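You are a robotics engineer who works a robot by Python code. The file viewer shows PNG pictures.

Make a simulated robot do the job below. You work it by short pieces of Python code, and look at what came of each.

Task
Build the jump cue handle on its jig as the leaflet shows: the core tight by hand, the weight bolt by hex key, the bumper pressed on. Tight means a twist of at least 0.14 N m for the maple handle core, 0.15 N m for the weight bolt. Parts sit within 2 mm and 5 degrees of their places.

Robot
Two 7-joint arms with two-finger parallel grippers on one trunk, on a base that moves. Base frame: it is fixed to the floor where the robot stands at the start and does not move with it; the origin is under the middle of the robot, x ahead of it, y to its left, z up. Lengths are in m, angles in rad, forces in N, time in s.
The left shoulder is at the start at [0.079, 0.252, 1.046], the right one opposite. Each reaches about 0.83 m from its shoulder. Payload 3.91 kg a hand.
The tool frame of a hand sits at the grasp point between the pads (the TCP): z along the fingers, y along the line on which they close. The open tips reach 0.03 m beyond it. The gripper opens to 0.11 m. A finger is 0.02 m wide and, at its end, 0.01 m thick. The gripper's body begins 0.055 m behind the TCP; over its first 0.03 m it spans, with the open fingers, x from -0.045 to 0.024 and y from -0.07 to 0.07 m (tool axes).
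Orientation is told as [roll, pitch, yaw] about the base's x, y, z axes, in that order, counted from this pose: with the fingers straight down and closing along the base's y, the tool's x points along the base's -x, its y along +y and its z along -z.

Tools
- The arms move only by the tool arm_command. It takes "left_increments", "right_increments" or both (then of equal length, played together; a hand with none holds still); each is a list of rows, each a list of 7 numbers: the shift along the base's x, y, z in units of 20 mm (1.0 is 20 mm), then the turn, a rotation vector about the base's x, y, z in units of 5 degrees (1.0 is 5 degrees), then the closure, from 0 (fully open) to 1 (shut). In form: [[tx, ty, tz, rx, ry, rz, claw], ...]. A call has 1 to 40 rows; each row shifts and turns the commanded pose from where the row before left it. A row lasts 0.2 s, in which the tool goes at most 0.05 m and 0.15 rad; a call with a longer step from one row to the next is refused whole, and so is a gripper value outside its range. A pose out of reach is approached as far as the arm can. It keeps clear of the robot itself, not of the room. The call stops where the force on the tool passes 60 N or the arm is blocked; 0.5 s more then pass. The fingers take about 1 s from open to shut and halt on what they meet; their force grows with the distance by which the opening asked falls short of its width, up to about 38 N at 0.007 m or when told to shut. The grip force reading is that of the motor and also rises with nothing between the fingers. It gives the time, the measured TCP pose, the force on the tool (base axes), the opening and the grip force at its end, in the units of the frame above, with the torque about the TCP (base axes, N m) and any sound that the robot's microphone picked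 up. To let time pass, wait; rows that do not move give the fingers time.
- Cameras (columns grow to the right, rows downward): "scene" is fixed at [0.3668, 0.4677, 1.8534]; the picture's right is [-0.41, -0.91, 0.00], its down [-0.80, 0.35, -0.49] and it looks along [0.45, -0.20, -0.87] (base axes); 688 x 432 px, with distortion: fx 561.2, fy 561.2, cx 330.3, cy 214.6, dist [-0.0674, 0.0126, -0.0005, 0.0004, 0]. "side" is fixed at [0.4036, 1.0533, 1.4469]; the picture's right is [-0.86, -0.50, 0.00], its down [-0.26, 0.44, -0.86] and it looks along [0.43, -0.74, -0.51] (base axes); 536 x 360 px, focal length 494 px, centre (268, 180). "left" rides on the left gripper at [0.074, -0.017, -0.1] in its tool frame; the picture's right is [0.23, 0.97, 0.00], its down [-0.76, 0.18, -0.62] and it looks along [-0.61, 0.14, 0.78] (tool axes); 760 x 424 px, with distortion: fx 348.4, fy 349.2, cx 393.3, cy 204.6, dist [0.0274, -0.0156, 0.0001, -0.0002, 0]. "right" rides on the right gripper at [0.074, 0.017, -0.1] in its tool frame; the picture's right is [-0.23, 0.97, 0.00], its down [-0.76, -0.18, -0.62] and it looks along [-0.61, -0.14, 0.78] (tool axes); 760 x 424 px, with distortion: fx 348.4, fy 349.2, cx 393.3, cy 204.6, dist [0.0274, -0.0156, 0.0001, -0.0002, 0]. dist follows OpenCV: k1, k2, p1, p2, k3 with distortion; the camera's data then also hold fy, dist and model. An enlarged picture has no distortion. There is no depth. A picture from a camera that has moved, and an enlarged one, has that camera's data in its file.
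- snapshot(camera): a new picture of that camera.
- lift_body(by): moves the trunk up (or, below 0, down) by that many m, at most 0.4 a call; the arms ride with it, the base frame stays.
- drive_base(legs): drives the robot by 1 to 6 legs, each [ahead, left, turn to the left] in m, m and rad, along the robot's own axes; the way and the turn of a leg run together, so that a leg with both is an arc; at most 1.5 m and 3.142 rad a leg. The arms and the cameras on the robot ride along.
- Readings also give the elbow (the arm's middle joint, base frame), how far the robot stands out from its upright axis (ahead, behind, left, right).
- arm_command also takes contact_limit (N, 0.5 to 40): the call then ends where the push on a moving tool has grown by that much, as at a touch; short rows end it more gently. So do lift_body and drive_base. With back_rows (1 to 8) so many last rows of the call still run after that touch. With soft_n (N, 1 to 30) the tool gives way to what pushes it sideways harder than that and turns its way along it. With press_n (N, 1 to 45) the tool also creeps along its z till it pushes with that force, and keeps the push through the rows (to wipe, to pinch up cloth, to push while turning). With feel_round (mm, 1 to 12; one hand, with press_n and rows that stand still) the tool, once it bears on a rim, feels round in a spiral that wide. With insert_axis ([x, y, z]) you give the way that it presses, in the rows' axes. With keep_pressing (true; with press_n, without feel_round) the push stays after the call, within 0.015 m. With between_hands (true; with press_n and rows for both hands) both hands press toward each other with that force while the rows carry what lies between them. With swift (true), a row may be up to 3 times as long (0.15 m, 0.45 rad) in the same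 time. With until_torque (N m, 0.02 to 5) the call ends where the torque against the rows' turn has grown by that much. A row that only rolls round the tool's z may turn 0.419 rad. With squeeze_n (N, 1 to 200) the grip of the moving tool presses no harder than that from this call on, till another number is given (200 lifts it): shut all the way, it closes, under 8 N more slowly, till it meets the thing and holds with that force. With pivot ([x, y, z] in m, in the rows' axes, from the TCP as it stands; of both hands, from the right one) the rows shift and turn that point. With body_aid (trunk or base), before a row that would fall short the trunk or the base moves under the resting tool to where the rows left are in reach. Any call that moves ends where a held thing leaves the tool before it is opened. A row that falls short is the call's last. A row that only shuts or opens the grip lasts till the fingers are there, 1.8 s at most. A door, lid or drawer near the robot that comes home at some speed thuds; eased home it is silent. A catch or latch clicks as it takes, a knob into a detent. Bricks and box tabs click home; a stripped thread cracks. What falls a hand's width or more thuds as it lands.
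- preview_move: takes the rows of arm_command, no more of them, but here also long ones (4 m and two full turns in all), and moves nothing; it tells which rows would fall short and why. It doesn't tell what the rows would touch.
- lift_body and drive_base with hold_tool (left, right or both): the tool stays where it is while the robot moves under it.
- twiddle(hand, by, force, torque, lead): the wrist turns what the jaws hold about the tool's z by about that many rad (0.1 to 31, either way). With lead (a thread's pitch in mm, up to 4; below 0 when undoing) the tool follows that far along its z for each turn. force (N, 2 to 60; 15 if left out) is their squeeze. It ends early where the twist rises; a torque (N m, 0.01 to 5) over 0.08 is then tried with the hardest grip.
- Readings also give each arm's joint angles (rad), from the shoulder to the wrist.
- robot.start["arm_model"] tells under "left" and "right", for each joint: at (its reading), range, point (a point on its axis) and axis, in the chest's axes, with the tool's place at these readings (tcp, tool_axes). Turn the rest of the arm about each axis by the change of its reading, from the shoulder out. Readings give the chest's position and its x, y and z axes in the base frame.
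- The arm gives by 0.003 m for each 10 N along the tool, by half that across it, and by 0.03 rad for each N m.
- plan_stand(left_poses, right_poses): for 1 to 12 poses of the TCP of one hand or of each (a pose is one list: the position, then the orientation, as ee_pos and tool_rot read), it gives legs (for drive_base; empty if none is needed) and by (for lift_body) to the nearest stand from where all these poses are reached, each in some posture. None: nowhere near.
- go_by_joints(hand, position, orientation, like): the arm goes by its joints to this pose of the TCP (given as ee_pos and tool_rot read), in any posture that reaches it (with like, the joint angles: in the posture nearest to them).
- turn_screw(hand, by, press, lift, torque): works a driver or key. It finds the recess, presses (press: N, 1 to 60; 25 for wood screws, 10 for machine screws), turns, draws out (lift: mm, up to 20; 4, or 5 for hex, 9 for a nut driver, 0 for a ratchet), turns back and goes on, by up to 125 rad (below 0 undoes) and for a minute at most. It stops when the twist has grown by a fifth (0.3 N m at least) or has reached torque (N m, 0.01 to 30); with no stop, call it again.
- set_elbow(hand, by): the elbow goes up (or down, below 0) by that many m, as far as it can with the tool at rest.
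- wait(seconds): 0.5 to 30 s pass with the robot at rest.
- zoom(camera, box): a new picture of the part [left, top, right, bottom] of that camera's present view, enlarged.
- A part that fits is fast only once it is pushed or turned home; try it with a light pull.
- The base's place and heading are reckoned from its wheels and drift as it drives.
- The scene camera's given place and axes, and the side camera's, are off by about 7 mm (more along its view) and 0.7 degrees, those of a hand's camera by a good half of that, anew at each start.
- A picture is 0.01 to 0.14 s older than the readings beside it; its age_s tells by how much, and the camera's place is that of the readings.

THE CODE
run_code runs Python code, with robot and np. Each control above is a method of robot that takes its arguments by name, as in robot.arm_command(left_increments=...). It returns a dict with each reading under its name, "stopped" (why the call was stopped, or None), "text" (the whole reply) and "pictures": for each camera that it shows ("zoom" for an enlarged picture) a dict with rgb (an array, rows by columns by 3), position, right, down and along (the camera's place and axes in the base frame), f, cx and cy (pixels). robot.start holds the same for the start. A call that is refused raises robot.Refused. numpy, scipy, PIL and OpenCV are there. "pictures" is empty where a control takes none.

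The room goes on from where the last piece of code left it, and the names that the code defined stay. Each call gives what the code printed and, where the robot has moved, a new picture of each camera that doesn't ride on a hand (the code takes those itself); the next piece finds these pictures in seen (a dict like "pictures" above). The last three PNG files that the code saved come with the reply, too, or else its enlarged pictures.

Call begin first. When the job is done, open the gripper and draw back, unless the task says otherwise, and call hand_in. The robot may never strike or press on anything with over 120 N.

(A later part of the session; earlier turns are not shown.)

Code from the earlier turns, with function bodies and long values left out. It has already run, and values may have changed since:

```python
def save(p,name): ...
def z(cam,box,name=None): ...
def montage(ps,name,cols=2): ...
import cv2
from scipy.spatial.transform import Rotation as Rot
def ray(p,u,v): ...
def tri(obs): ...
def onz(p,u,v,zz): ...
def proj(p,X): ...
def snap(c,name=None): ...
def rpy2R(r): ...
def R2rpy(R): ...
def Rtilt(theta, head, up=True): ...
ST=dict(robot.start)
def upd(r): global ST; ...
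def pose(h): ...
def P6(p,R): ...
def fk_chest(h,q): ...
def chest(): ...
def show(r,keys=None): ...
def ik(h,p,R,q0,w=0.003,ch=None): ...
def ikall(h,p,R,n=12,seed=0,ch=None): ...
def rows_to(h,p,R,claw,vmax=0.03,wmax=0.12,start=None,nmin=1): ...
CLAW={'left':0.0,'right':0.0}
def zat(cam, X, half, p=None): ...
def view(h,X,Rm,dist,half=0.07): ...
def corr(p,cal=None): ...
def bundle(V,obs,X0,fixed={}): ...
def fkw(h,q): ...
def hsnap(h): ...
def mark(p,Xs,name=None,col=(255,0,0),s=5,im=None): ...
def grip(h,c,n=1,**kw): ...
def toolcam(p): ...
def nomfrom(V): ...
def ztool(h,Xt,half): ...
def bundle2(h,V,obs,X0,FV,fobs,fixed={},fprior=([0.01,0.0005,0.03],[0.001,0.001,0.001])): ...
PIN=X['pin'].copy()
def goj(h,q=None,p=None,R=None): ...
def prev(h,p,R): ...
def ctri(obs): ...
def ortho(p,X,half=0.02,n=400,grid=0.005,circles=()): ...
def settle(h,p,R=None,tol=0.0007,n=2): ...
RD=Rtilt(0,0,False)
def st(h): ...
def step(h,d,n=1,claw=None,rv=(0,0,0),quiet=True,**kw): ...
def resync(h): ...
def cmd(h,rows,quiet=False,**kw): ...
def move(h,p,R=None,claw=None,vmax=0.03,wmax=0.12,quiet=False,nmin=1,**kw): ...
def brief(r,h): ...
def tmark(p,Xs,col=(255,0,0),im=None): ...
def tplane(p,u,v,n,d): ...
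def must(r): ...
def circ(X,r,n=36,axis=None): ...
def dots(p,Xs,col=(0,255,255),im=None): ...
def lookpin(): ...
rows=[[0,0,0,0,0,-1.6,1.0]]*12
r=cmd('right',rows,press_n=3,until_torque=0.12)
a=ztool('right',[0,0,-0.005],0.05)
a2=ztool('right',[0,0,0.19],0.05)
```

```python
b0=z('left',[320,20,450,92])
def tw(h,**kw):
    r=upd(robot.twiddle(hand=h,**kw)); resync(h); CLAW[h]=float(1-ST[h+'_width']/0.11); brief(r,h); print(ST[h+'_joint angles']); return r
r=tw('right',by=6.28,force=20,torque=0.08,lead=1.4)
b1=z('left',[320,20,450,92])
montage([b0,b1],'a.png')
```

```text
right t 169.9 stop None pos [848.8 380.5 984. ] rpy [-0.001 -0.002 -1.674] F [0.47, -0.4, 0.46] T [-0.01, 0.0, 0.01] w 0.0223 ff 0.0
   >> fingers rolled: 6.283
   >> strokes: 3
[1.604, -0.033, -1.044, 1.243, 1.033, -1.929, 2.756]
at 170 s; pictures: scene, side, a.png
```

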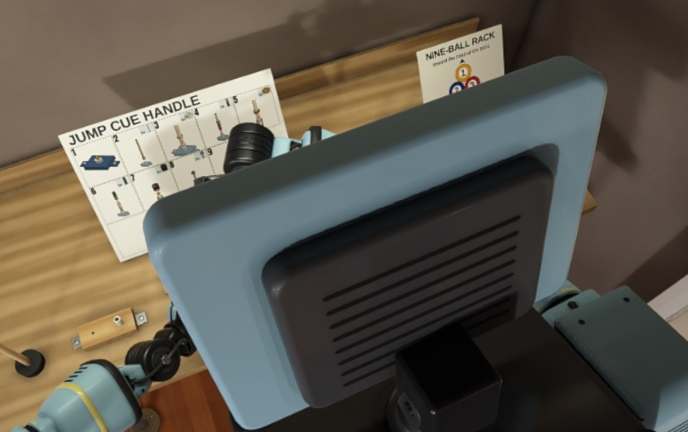

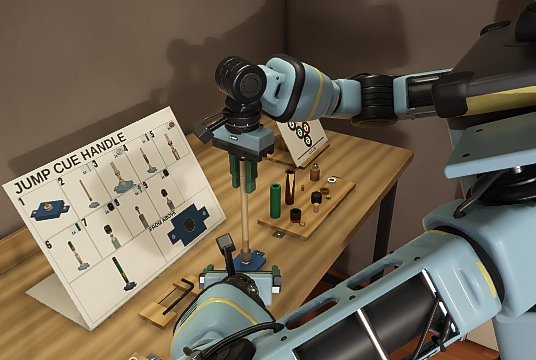

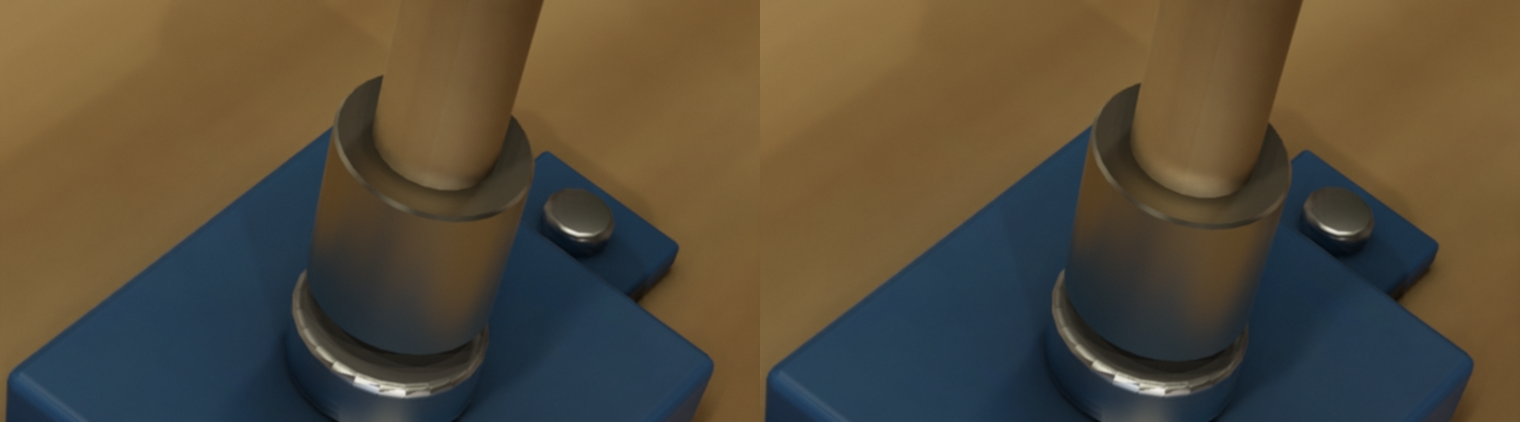

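```python
r=upd(robot.set_elbow(hand='right',by=0.08)); resync('right'); st('right')
move('right',[PIN[0],PIN[1],0.984],Rot.from_euler('z',-1.2).as_matrix()@RD,nmin=3)
r=tw('right',by=25,force=20,torque=0.2,lead=1.3)
b2=z('left',[320,20,450,92])
montage([b1,b2],'a.png')
```

```text
171.4 [848.8 380.3 984.4] [-0.001, -0.002, -1.674] [1.895, 0.058, -1.51, 1.243, 1.497, -1.613, 2.857] [0.3534, 0.3475, 1.1917]
right t 172.6 stop None pos [848.4 379.2 985.5] rpy [ 0.005  0.001 -1.202] F [1.1, -0.7, 1.2] T [-0.03, -0.01, -0.01] w 0.0223 ff 0.2
right t 236.6 stop None pos [850.6 379.8 980.1] rpy [-0.002 -0.017 -2.005] F [-0.84, 0.08, 0.42] T [0.01, 0.03, 0.0] w 0.0225 ff 0.1
   >> fingers rolled: 10.542
   >> strokes: 10
[1.529, -0.098, -0.904, 1.216, 0.86, -2.016, 3.009]
at 237 s; pictures: scene, side, a.png
```

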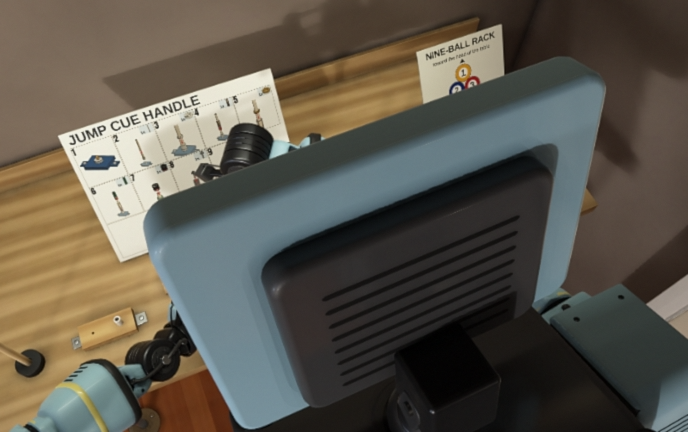

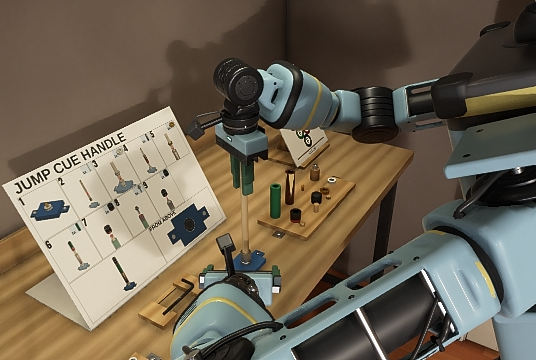

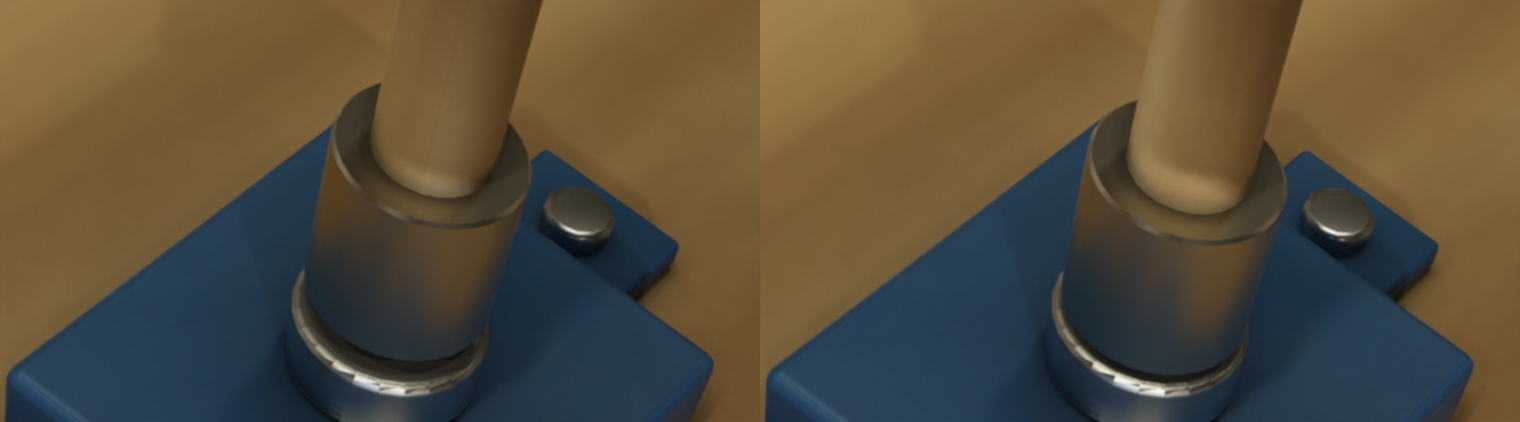

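```python
def Rz(a): return Rot.from_euler('z',a).as_matrix()
def yawto(h,p,ya,yb,R=None,claw=None):
    # roll in place from world yaw ya to yb (rad)
    R=RD if R is None else R
    n=int(np.ceil(abs(yb-ya)/1.5))
    for i in range(1,n+1): must(move(h,p,Rz(ya+(yb-ya)*i/n)@R,wmax=0.145,quiet=True,claw=claw))
CLAW['right']=0.76
AX=np.array([0.849,0.3805])
move('right',[AX[0],AX[1],0.982],Rz(-1.7)@RD,nmin=3,quiet=True)
yawto('right',[AX[0],AX[1],0.982],-1.7,1.6)
r=upd(robot.set_elbow(hand='right',by=0.1)); st('right')
move('right',[AX[0],AX[1],0.982],Rz(1.6)@RD,nmin=2)
a=ztool('right',[0,0,-0.005],0.05)
montage([tmark(a,[[0,0,zz] for zz in(-0.033,0,0.03)])],'a.png',1)
```

```text
245.0 [848.5 382.1 982.4] [0.001, 0.0, 1.595] [2.162, 0.019, -1.922, 1.248, 1.888, -1.316, -0.443] [0.354, 0.3485, 1.1903]
right t 245.4 stop None pos [848.4 382.1 982.4] rpy [0.001 0.    1.595] F [-0.5, -0.9, 0.7] T [-0.01, 0.01, -0.01] w 0.0265 ff 0.0
at 245 s; pictures: scene, side, a.png
```

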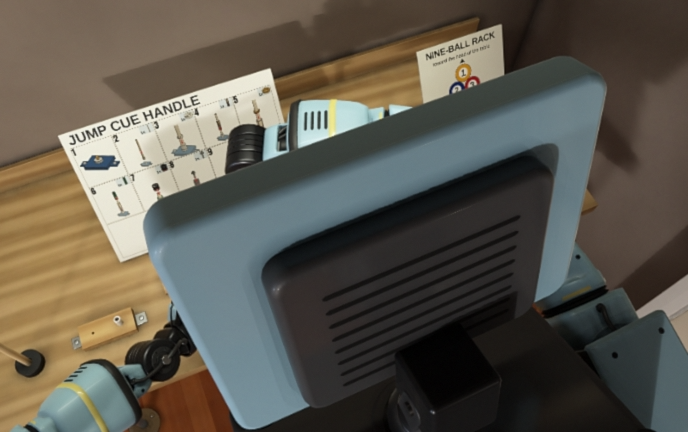

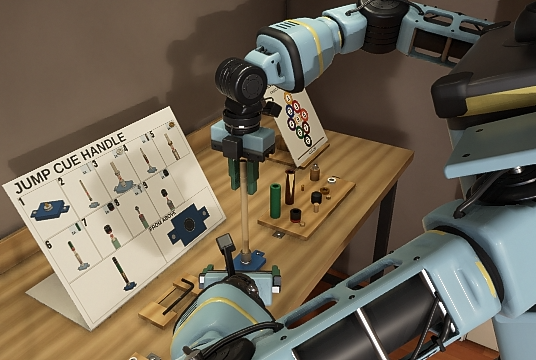

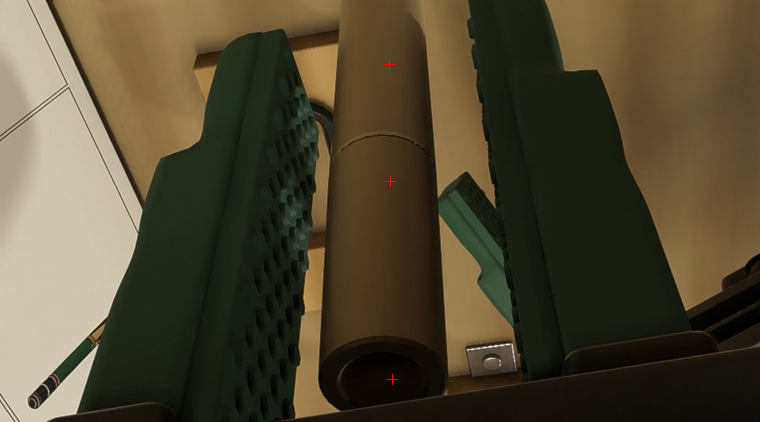

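```python
step('right',[0.0006,-0.0012,0],2)
def stroke(h,ang=2.7,deg=6.0,lead=0.0013,tq=0.17,sq=25):
    grip(h,1.0,2,quiet=True,squeeze_n=sq); upd(robot.wait(seconds=0.5)); brief(ST,h)
    n=int(np.degrees(ang)/deg); y0=ST[h+'_tool_rot'][2]
    r=cmd(h,[[0,0,-lead*deg/360/0.02,0,0,-deg/5,1.0]]*n,until_torque=tq)
    upd(robot.wait(seconds=0.5)); brief(ST,h)
    return r
r=stroke('right')
b3=z('left',[320,20,450,92]); montage([b2,b3],'a.png')
```

```text
right t 247.7 stop None pos [848.1 379.7 983. ] rpy [0.001 0.    1.595] F [-0.1, -0.15, 0.04] T [0.0, -0.03, -0.04] w 0.0135 ff 23.7
right t 253.2 stop None pos [848.9 381.2 981.1] rpy [ 0.002  0.005 -1.025] F [0.0, 3.3, 0.3] T [0.03, 0.05, -0.01] w 0.0135 ff 23.3
right t 253.7 stop None pos [849.  381.2 981.1] rpy [ 0.002  0.005 -1.025] F [-1.06, 3.34, -0.16] T [-0.01, -0.02, -0.02] w 0.0135 ff 23.9
at 254 s; pictures: scene, side, a.png
```

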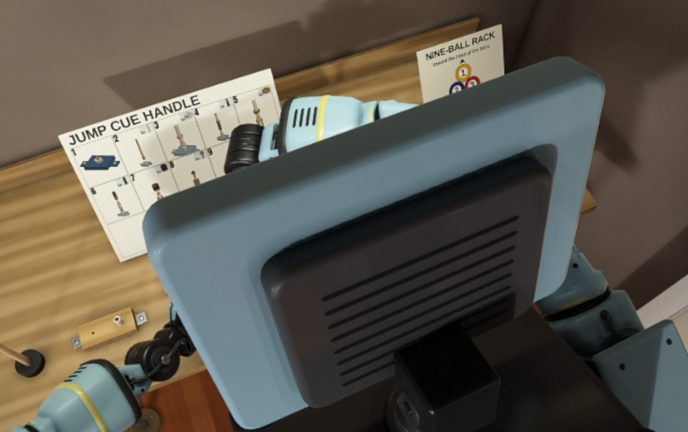

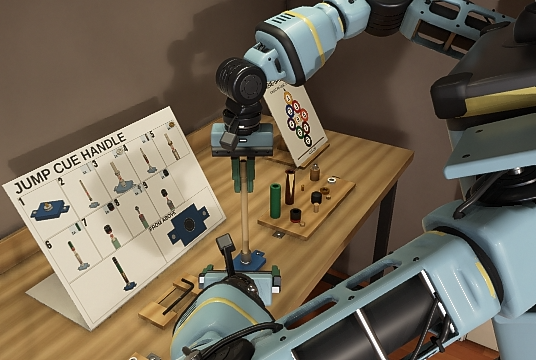

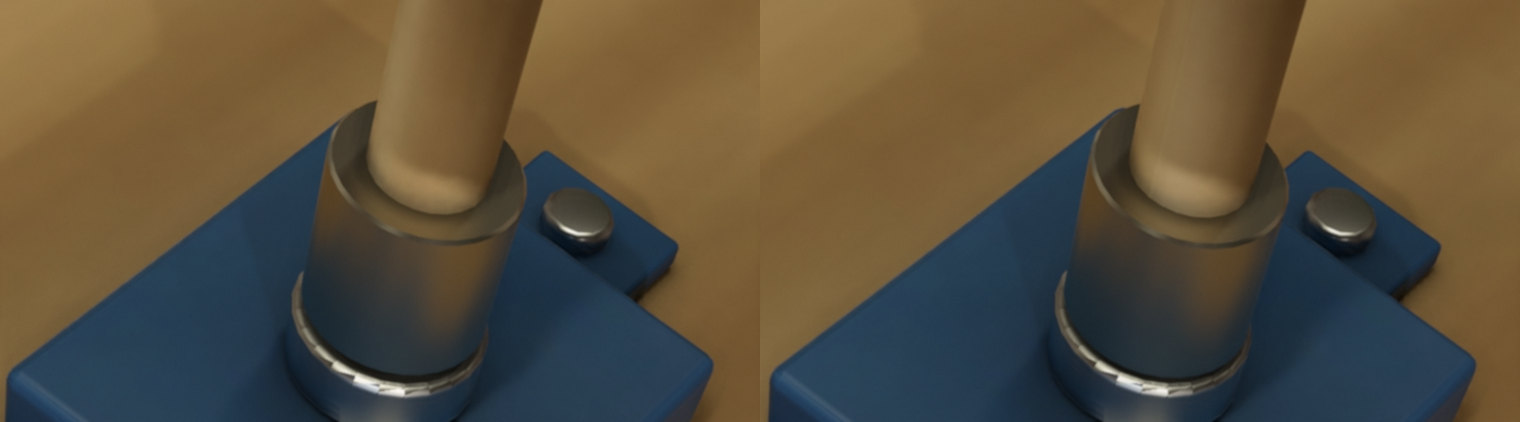

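```python
def regrip(h,zz,y1=1.6,claw=0.76):
    grip(h,claw,1,quiet=True); yawto(h,[AX[0],AX[1],zz],ST[h+'_tool_rot'][2],y1)
for i in range(3):
    regrip('right',0.981)
    r=stroke('right')
    if r['stopped']: break
b4=z('left',[320,20,450,92]); montage([b3,b4],'a.png')
```

```text
right t 260.8 stop None pos [848.4 379.  980.1] rpy [ 0.002 -0.002  1.603] F [-0.62, -0.35, 0.08] T [-0.04, 0.03, -0.03] w 0.0134 ff 24.0
right t 266.2 stop None pos [847.1 380.6 981.3] rpy [ 0.     0.    -1.021] F [2.3, 2.2, 0.3] T [-0.05, -0.02, 0.02] w 0.0134 ff 24.1
right t 266.7 stop None pos [847.1 380.6 981.3] rpy [ 0.     0.    -1.021] F [1.74, 2.99, -0.28] T [0.01, 0.0, 0.02] w 0.0134 ff 23.6
right t 273.6 stop None pos [848.4 380.  982. ] rpy [ 0.001 -0.001  1.596] F [-0.35, 0.33, -0.03] T [0.03, -0.02, -0.02] w 0.0135 ff 23.7
right t 279.2 stop stopped in row 20 (right hand): the torque grew by the amount asked; the commanded pose is now the measured one pos [848.2 380.4 981.7] rpy [ 0.    -0.004 -0.324] F [-0.8, -0.5, 0.0] T [0.0, 0.0, -0.07] w 0.0132 ff 23.4
   >> stopped in row 20 (right hand): the torque grew by the amount asked; the commanded pose is now the measured one
right t 279.7 stop None pos [848.2 380.4 981.7] rpy [ 0.    -0.004 -0.324] F [-0.32, 0.21, 0.31] T [0.01, 0.01, -0.06] w 0.0132 ff 23.1
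at 280 s; pictures: scene, side, a.png
```

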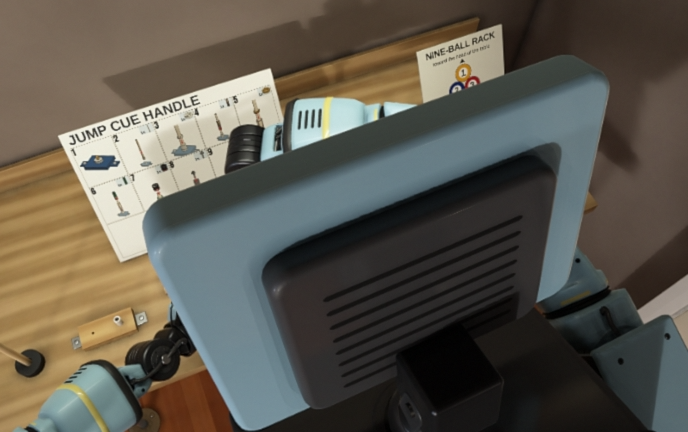

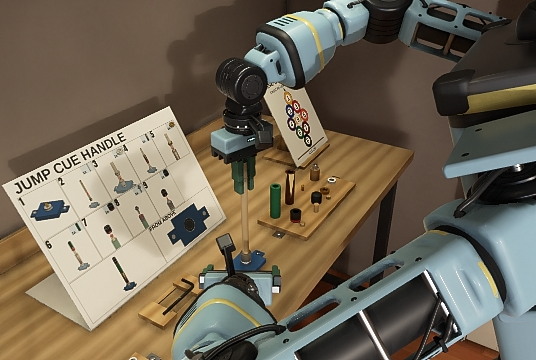

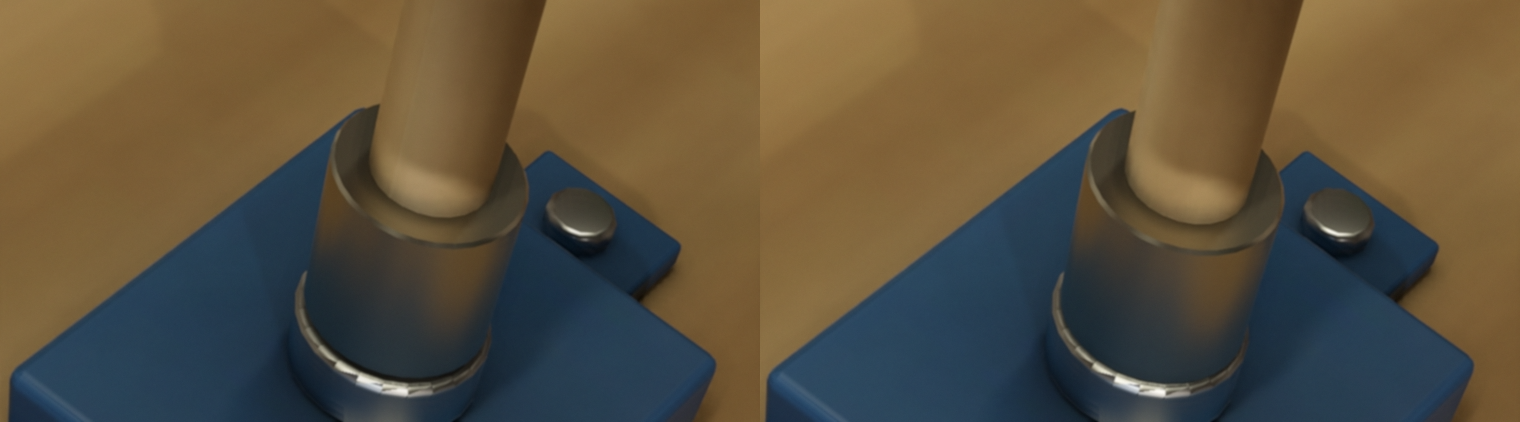

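```python
def meanT(h,n=4):
    Ts=[];Fs=[]
    for i in range(n):
        r=upd(robot.wait(seconds=0.5)); Ts.append(r[h+'_ft_torque']); Fs.append(r[h+'_mean force'])
    return np.mean(Fs,0),np.mean(Ts,0)
grip('right',1.0,2,quiet=True,squeeze_n=200)
print(meanT('right'))
for i in range(10):
    r=step('right',[0,0,0],1,rv=(0,0,-np.radians(2)))
    F,T=meanT('right',2); print(i,ST['right_tool_rot'],F,T,[l for l in r['text'].split('\n') if 'heard' in l])
    if abs(T[2])>0.21: break
print(meanT('right'))
```

```text
(array([ 0.275 , -0.1475,  0.125 ]), array([ 0.    , -0.03  , -0.0475]))
0 [0.0, -0.004, -0.354] [-0.145 -0.125  0.245] [-0.01  0.    0.13] []
1 [0.001, -0.002, -0.385] [0.155 0.2   0.255] [-0.025  0.015  0.155] []
2 [-0.001, -0.005, -0.425] [ 0.105  0.445 -0.015] [-0.02  -0.005  0.11 ] []
3 [0.0, -0.003, -0.458] [ 0.105  0.    -0.025] [-0.005  0.025  0.08 ] []
4 [0.0, -0.002, -0.492] [-0.345  0.275 -0.155] [-0.015  0.005  0.025] []
5 [0.002, -0.004, -0.531] [ 0.03  0.37 -0.22] [-0.015  0.015  0.06 ] []
6 [-0.001, -0.002, -0.564] [-0.185  0.455  0.235] [ 0.025 -0.035  0.06 ] []
7 [0.002, -0.001, -0.598] [0.15  0.155 0.25 ] [0.005 0.045 0.05 ] []
8 [-0.001, -0.002, -0.63] [ 0.07   0.195 -0.03 ] [ 0.02  -0.005  0.075] []
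9 [0.002, -0.002, -0.668] [ 0.075  0.105 -0.115] [0.015 0.005 0.08 ] []
(array([-0.1125,  0.27  ,  0.0325]), array([-0.0025, -0.0075,  0.075 ]))
at 299 s; pictures: scene, side
```

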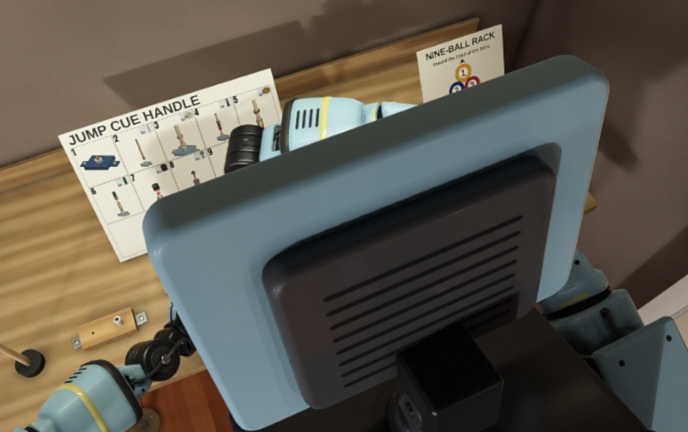

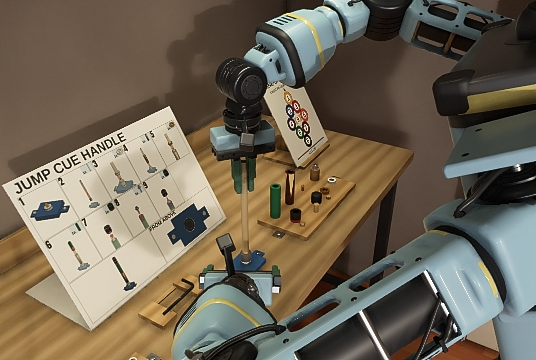

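```python
def enh(p,k=6):
    g=cv2.cvtColor(np.asarray(p['rgb']).astype('uint8'),cv2.COLOR_RGB2GRAY).astype('float32')
    g=cv2.GaussianBlur(g,(0,0),1.2); h=g-cv2.GaussianBlur(g,(0,0),12)
    return np.repeat(np.clip(128+k*h,0,255).astype('uint8')[...,None],3,2)
regrip('right',0.981,0.8)
grip('right',1.0,2,quiet=True,squeeze_n=200); print(meanT('right'))
g0=z('left',[350,0,476,70]); h0=ztool('right',[0,0,-0.02],0.03)
y0=ST['right_tool_rot'][2]
r=cmd('right',[[0,0,0,0,0,-2/5,1.0]]*12,until_torque=0.2); print('turned',np.degrees(y0-ST['right_tool_rot'][2]))
g1=z('left',[350,0,476,70]); h1=ztool('right',[0,0,-0.02],0.03)
montage([enh(g0,14),enh(g1,14),enh(h0,14),enh(h1,14)],'a.png')
```

```text
(array([-1.78  ,  1.3775, -0.04  ]), array([0.0275, 0.03  , 0.045 ]))
right t 308.9 stop None pos [850.3 379.4 980.7] rpy [ 0.002 -0.002  0.384] F [-0.2, 2.9, -0.8] T [0.02, -0.02, 0.07] w 0.0132 ff 37.7
turned 23.663156938903
at 309 s; pictures: scene, side, a.png
```

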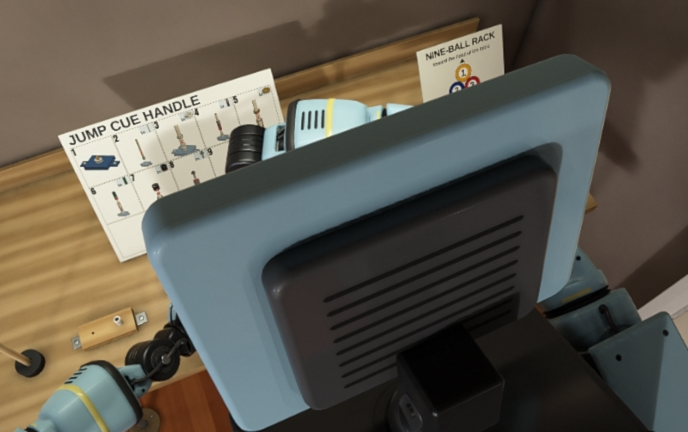

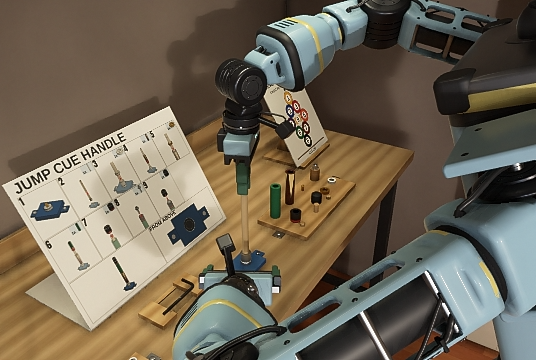

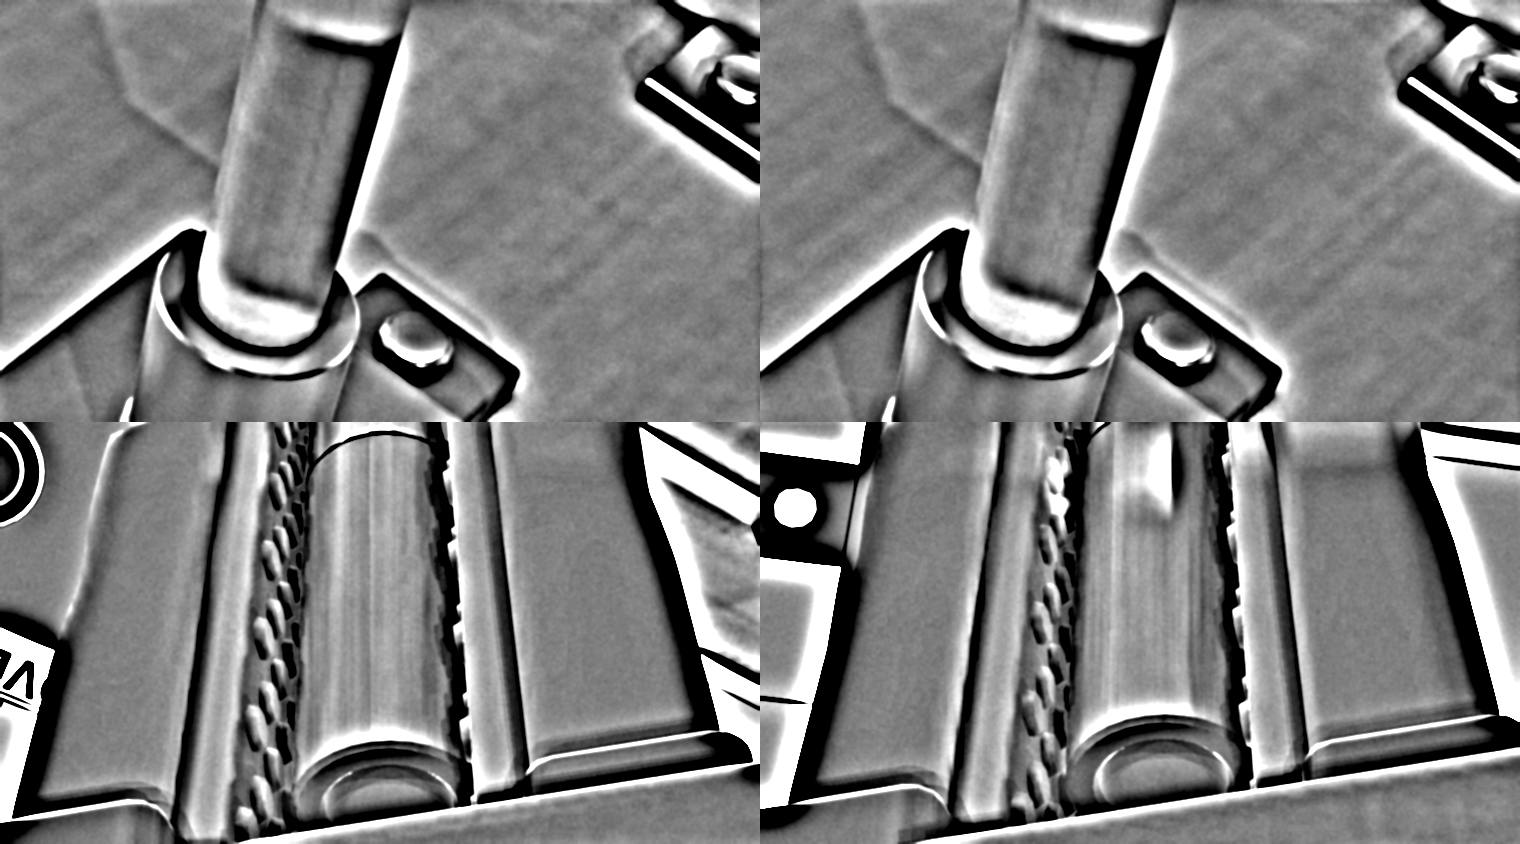

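```python
def probe(h,tq,deg,n):
    grip(h,0.78,1,quiet=True); yawto(h,[AX[0]-0.0004,AX[1]-0.0003,0.981],ST[h+'_tool_rot'][2],0.9)
    grip(h,1.0,2,quiet=True,squeeze_n=200); F,T=meanT(h,2); y0=ST[h+'_tool_rot'][2]
    r=cmd(h,[[0,0,0,0,0,-deg/5,1.0]]*n,until_torque=tq,quiet=True)
    print('tq',tq,'deg/row',deg,'start F,T',F,T,'turned',round(np.degrees(y0-ST[h+'_tool_rot'][2]),1),'stop' if r['stopped'] else 'no stop',r[h+'_ft_torque'],r[h+'_width'],[l for l in r['text'].split('\n') if 'heard' in l])
    return r
for tq,deg,n in [(0.15,2,12),(0.18,2,12),(0.2,6,8)]:
    probe('right',tq,deg,n)
g2=z('left',[350,0,476,70]); montage([enh(g0,14),enh(g2,14)],'a.png')
```

```text
right t 313.4 stop stopped in row 3 (right hand): the torque grew by the amount asked; the commanded pose is now the measured one pos [848.2 380.5 980.9] rpy [-0.001 -0.003  0.866] F [-1.3, 0.7, -0.9] T [-0.01, -0.02, -0.15] w 0.0133 ff 37.7
   >> stopped in row 3 (right hand): the torque grew by the amount asked; the commanded pose is now the measured one
tq 0.15 deg/row 2 start F,T [-0.155  0.095  0.5  ] [0.015 0.005 0.035] turned 1.6 stop [-0.01, -0.02, -0.15] 0.0133 []
right t 317.4 stop stopped in row 3 (right hand): the torque grew by the amount asked; the commanded pose is now the measured one pos [848.3 380.5 980.8] rpy [-0.001 -0.003  0.845] F [-0.5, 0.2, 0.3] T [-0.02, 0.01, -0.04] w 0.0132 ff 37.5
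   >> stopped in row 3 (right hand): the torque grew by the amount asked; the commanded pose is now the measured one
tq 0.18 deg/row 2 start F,T [-1.175  0.77   0.05 ] [ 0.03   0.035 -0.01 ] turned 3.7 stop [-0.02, 0.01, -0.04] 0.0132 []
right t 322.1 stop stopped in row 6 (right hand): the torque grew by the amount asked; the commanded pose is now the measured one pos [848.  380.3 982.1] rpy [0.    0.002 0.486] F [0.2, 0.9, -0.6] T [-0.04, 0.0, -0.13] w 0.0134 ff 37.9
   >> stopped in row 6 (right hand): the torque grew by the amount asked; the commanded pose is now the measured one
tq 0.2 deg/row 6 start F,T [-0.005  1.575  0.025] [ 0.01  0.02 -0.01] turned 23.5 stop [-0.04, 0.0, -0.13] 0.0134 []
at 322 s; pictures: scene, side, a.png
```

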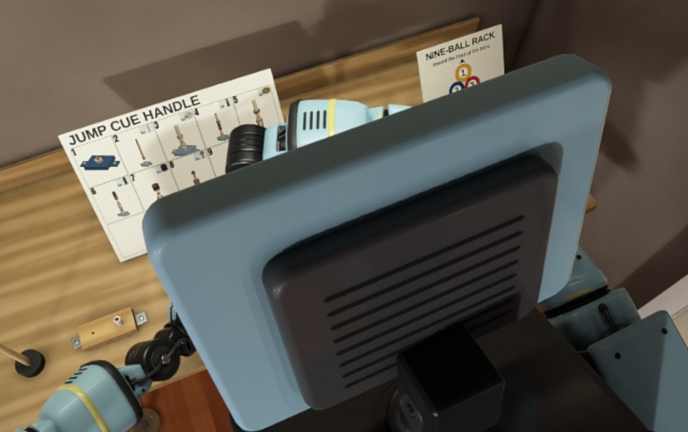

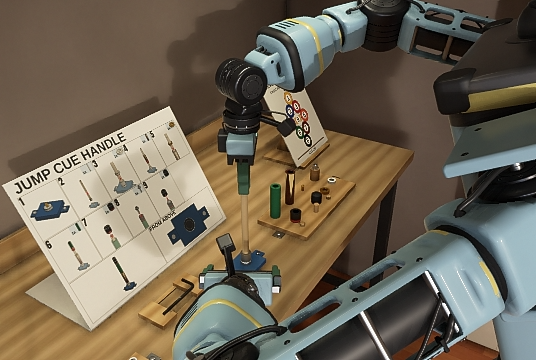

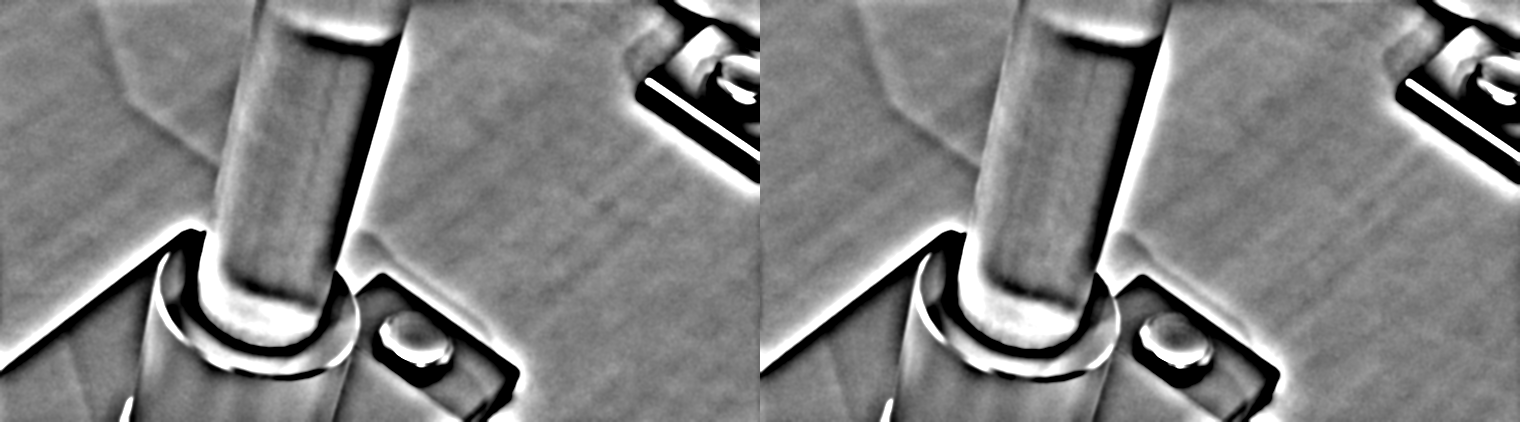

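```python
h='right'
grip(h,0.78,1,quiet=True); yawto(h,[AX[0]-0.0006,AX[1]-0.0003,0.981],ST[h+'_tool_rot'][2],0.9)
grip(h,1.0,2,quiet=True,squeeze_n=200)
r=cmd(h,[[0,0,0,0,0,-4/5,1.0]]*8)
r=cmd(h,[[0,0,0,0,0,-2/5,1.0]]*2)
print(meanT(h,3))
grip(h,0.7,1)
g3=z('left',[350,0,476,70]); montage([enh(g0,14),enh(g3,14)],'a.png')
must(move(h,[AX[0],AX[1],1.09],vmax=0.015))
```

```text
right t 326.4 stop None pos [848.2 380.7 980.3] rpy [0.003 0.002 0.352] F [-1.2, 2.3, 0.5] T [0.01, -0.01, 0.09] w 0.0134 ff 38.0
right t 327.2 stop None pos [847.7 380.6 980.3] rpy [0.003 0.    0.279] F [1.5, 2.2, 1.1] T [0.01, 0.05, 0.09] w 0.0131 ff 37.9
(array([ 0.2367,  2.7767, -0.0533]), array([-0.0067,  0.0133,  0.0733]))
right t 329.3 stop None pos [847.3 379.7 978.1] rpy [0.001 0.    0.278] F [0.16, 0.7, -0.33] T [0.01, 0.01, 0.01] w 0.0331 ff 0.1
right t 331.2 stop None pos [ 848.2  380.9 1090.3] rpy [0.003 0.    0.279] F [0.2, 0.6, -0.2] T [0.02, -0.01, -0.01] w 0.0331 ff 0.0
at 331 s; pictures: scene, side, a.png
```

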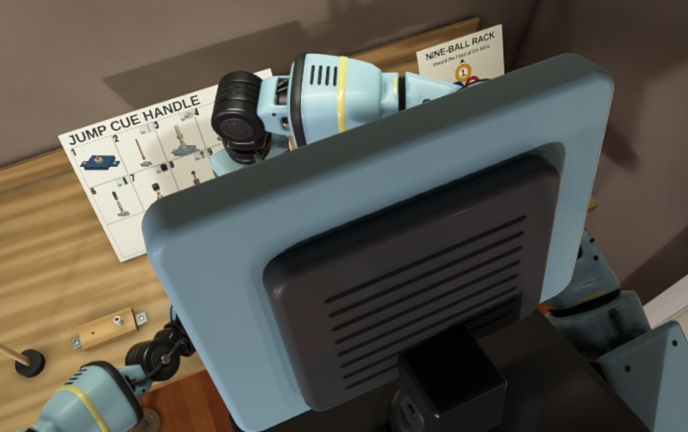

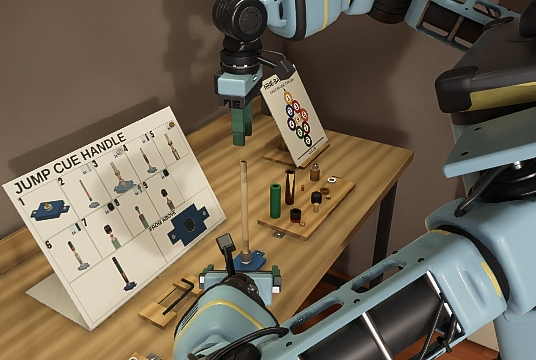

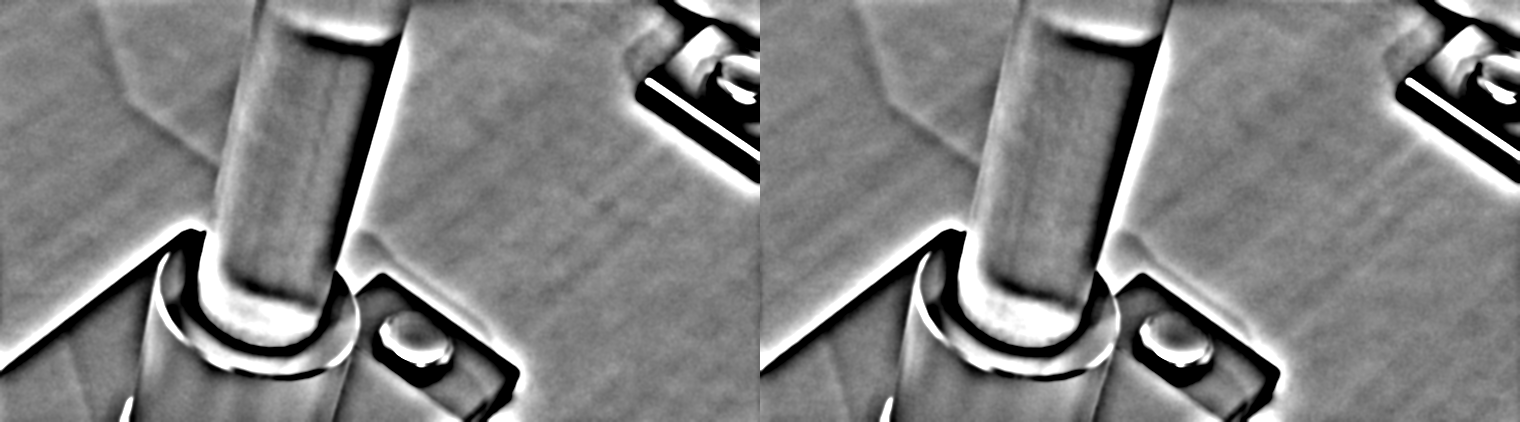

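```python
HEARD=[]
def upd(r):
    for k,v in r.items():
        if k!='pictures': ST[k]=v
    for l in r['text'].split('\n'):
        if 'heard' in l: HEARD.append((r['t'],l)); print('!!',r['t'],l)
    return r
def unwrap(p,z0,z1,r=0.007,ax=None,n=160,m=120,span=65):
    q=corr(p); ax=AX if ax is None else ax
    a0=np.arctan2(q['position'][1]-ax[1],q['position'][0]-ax[0])
    A,Z=np.meshgrid(a0+np.radians(np.linspace(-span,span,n)),np.linspace(z1,z0,m))
    P=np.stack([ax[0]+r*np.cos(A),ax[1]+r*np.sin(A),Z],-1).reshape(-1,3)
    d=P-q['position']; c=np.stack([d@q['right'],d@q['down'],d@q['along']],-1)
    uv=np.stack([q['cx']+q['f']*c[:,0]/c[:,2],q['cy']+q['f']*c[:,1]/c[:,2]],-1).reshape(m,n,2).astype('float32')
    g=cv2.cvtColor(np.asarray(p['rgb']).astype('uint8'),cv2.COLOR_RGB2GRAY).astype('float32')
    return cv2.remap(g,uv[...,0],uv[...,1],cv2.INTER_LINEAR)
from scipy.ndimage import gaussian_filter1d as gf
out=[]
for g in (g0,g1,g2,g3):
    g=dict(g); g['hand']='left'; g['pose']=pose('left')
    U=unwrap(g,0.808,0.832); pr_=U.mean(0); pr_=gf(pr_,1)-gf(pr_,8)
    out.append(np.repeat(np.clip(128+80*np.tile(cv2.resize(pr_[None],(800,1)),(70,1)),0,255).astype('uint8')[...,None],3,2))
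montage(out,'a.png',1)
```

```text
at 331 s; pictures: a.png
```

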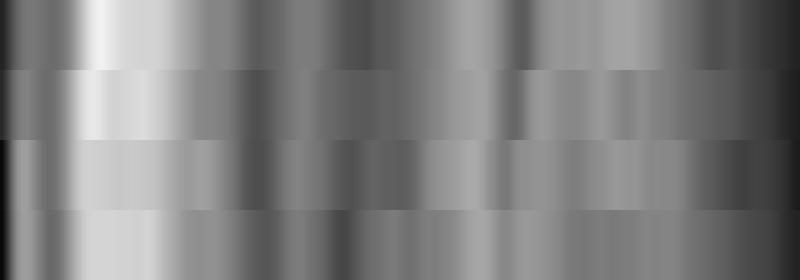

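```python
h='right'
def grain():
    ps=[ztool('right',[0,0,0.0],0.03) for _ in range(3)]
    U=np.mean([unwrap(p,0.985,1.008,r=0.0067) for p in ps],0); pr_=U.mean(0); pr_=gf(pr_,0.8)-gf(pr_,6)
    return pr_
def bars(prs,name,k=60):
    montage([np.repeat(np.clip(128+k*np.tile(cv2.resize(p[None],(800,1)),(60,1)),0,255).astype('uint8')[...,None],3,2) for p in prs],name,1)
PG=[AX[0]-0.0006,AX[1]-0.0003,0.981]
must(move(h,[PG[0],PG[1],1.07],Rz(0.9)@RD,quiet=True)); must(move(h,PG,vmax=0.012,quiet=True)); upd(robot.wait(seconds=0.5))
GR=[grain()]
for rep in range(2):
    grip(h,1.0,2,quiet=True,squeeze_n=200); print('start',meanT(h,3))
    for i in range(6):
        step(h,[0,0,0],1,rv=(0,0,-np.radians(1.2)))
        F,T=meanT(h,3); print(i,ST['right_tool_rot'][2],F,T,ST['right_width'])
    grip(h,0.7,1,quiet=True); must(move(h,PG,Rz(0.9)@RD,quiet=True)); upd(robot.wait(seconds=0.5)); GR.append(grain())
bars(GR,'a.png')
```

```text
start (array([-0.51  ,  0.39  ,  0.0367]), array([-0.0067, -0.01  , -0.0267]))
0 0.886 [0.22   0.1367 0.0333] [-0.0033 -0.02    0.1833] 0.0134
1 0.865 [-0.4167  0.08    0.2233] [-0.01   -0.0133  0.1333] 0.0134
2 0.845 [ 0.1433 -0.0433 -0.08  ] [-0.0033  0.      0.16  ] 0.0134
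3 0.822 [ 0.17   -0.1967  0.03  ] [ 0.0233 -0.0033  0.1567] 0.0133
4 0.801 [-1.1133 -2.01   -0.1933] [-0.04    0.03    0.1067] 0.0133
5 0.78 [-2.42    0.4133  0.1733] [-0.0133  0.0033  0.12  ] 0.0133
start (array([-2.7667,  0.8967, -0.0967]), array([0.0033, 0.0167, 0.0067]))
0 0.881 [-2.5067  0.68   -0.06  ] [-0.01   -0.0133  0.14  ] 0.0132
1 0.86 [-2.45    0.8467  0.0167] [-0.02   -0.0233  0.16  ] 0.0132
2 0.84 [-2.7333  0.8433  0.14  ] [-0.0233 -0.0233  0.1567] 0.0132
3 0.819 [-2.5667  1.06   -0.06  ] [0.     0.01   0.1533] 0.0131
4 0.798 [-3.5833 -0.59    0.17  ] [ 0.0033 -0.02    0.1533] 0.0131
5 0.774 [-2.5467  1.0667 -0.0867] [ 0.0033 -0.0367  0.1133] 0.0131
at 367 s; pictures: scene, side, a.png
```

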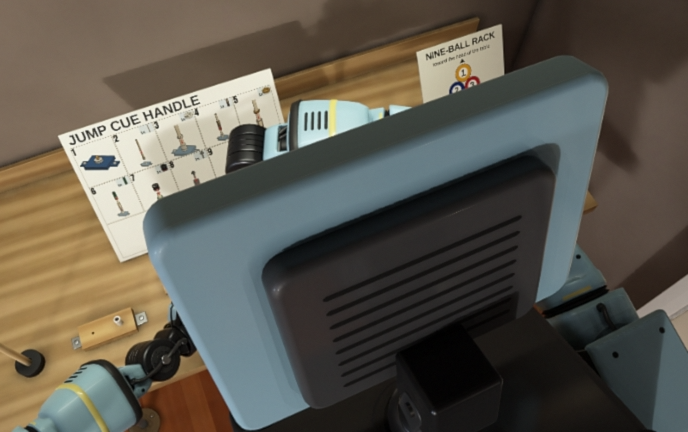

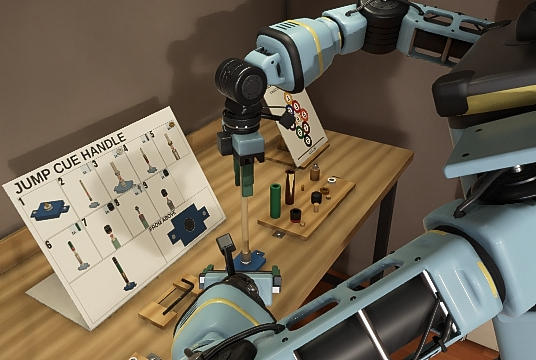

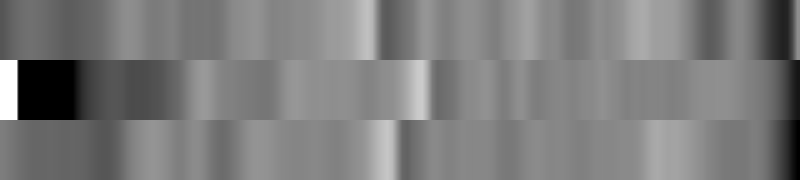

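```python
must(move(h,[AX[0],AX[1],1.085],vmax=0.015,quiet=True))
TOP=np.array([AX[0],AX[1],1.014]); VC=[]
VC.append(zat('right',TOP,0.03))
must(move(h,[AX[0],AX[1],1.085],Rtilt(0,-50),quiet=True,wmax=0.14)); 
Rm=Rtilt(20,10); must(move(h,TOP-Rm[:,2]*0.07,Rm,quiet=True,wmax=0.14)); upd(robot.wait(seconds=0.5)); VC.append(zat('right',TOP,0.03))
Rm=Rtilt(55,25); must(move(h,TOP-Rm[:,2]*0.06+[0,0,0.01],Rm,quiet=True,wmax=0.14)); upd(robot.wait(seconds=0.5)); VC.append(zat('right',TOP,0.03)); st(h)
Rm=Rtilt(80,50); must(move(h,TOP-Rm[:,2]*0.06+[0,0,0.01],Rm,quiet=True,wmax=0.14)); upd(robot.wait(seconds=0.5)); VC.append(zat('right',TOP,0.03)); st(h)
montage([mark(p,[TOP]) for p in VC],'a.png')
```

```text
376.0 [ 806.1  359.8 1059.2] [-0.003, 0.957, -2.71] [2.231, 0.377, -1.892, 2.168, 0.646, -1.169, -1.449] [0.3531, 0.3485, 1.1915]
378.0 [ 809.3  335.2 1033.5] [-0.014, 1.396, -2.285] [1.873, 0.717, -1.876, 2.171, -0.316, -0.616, -1.37] [0.3531, 0.3486, 1.1915]
at 378 s; pictures: scene, side, a.png
```

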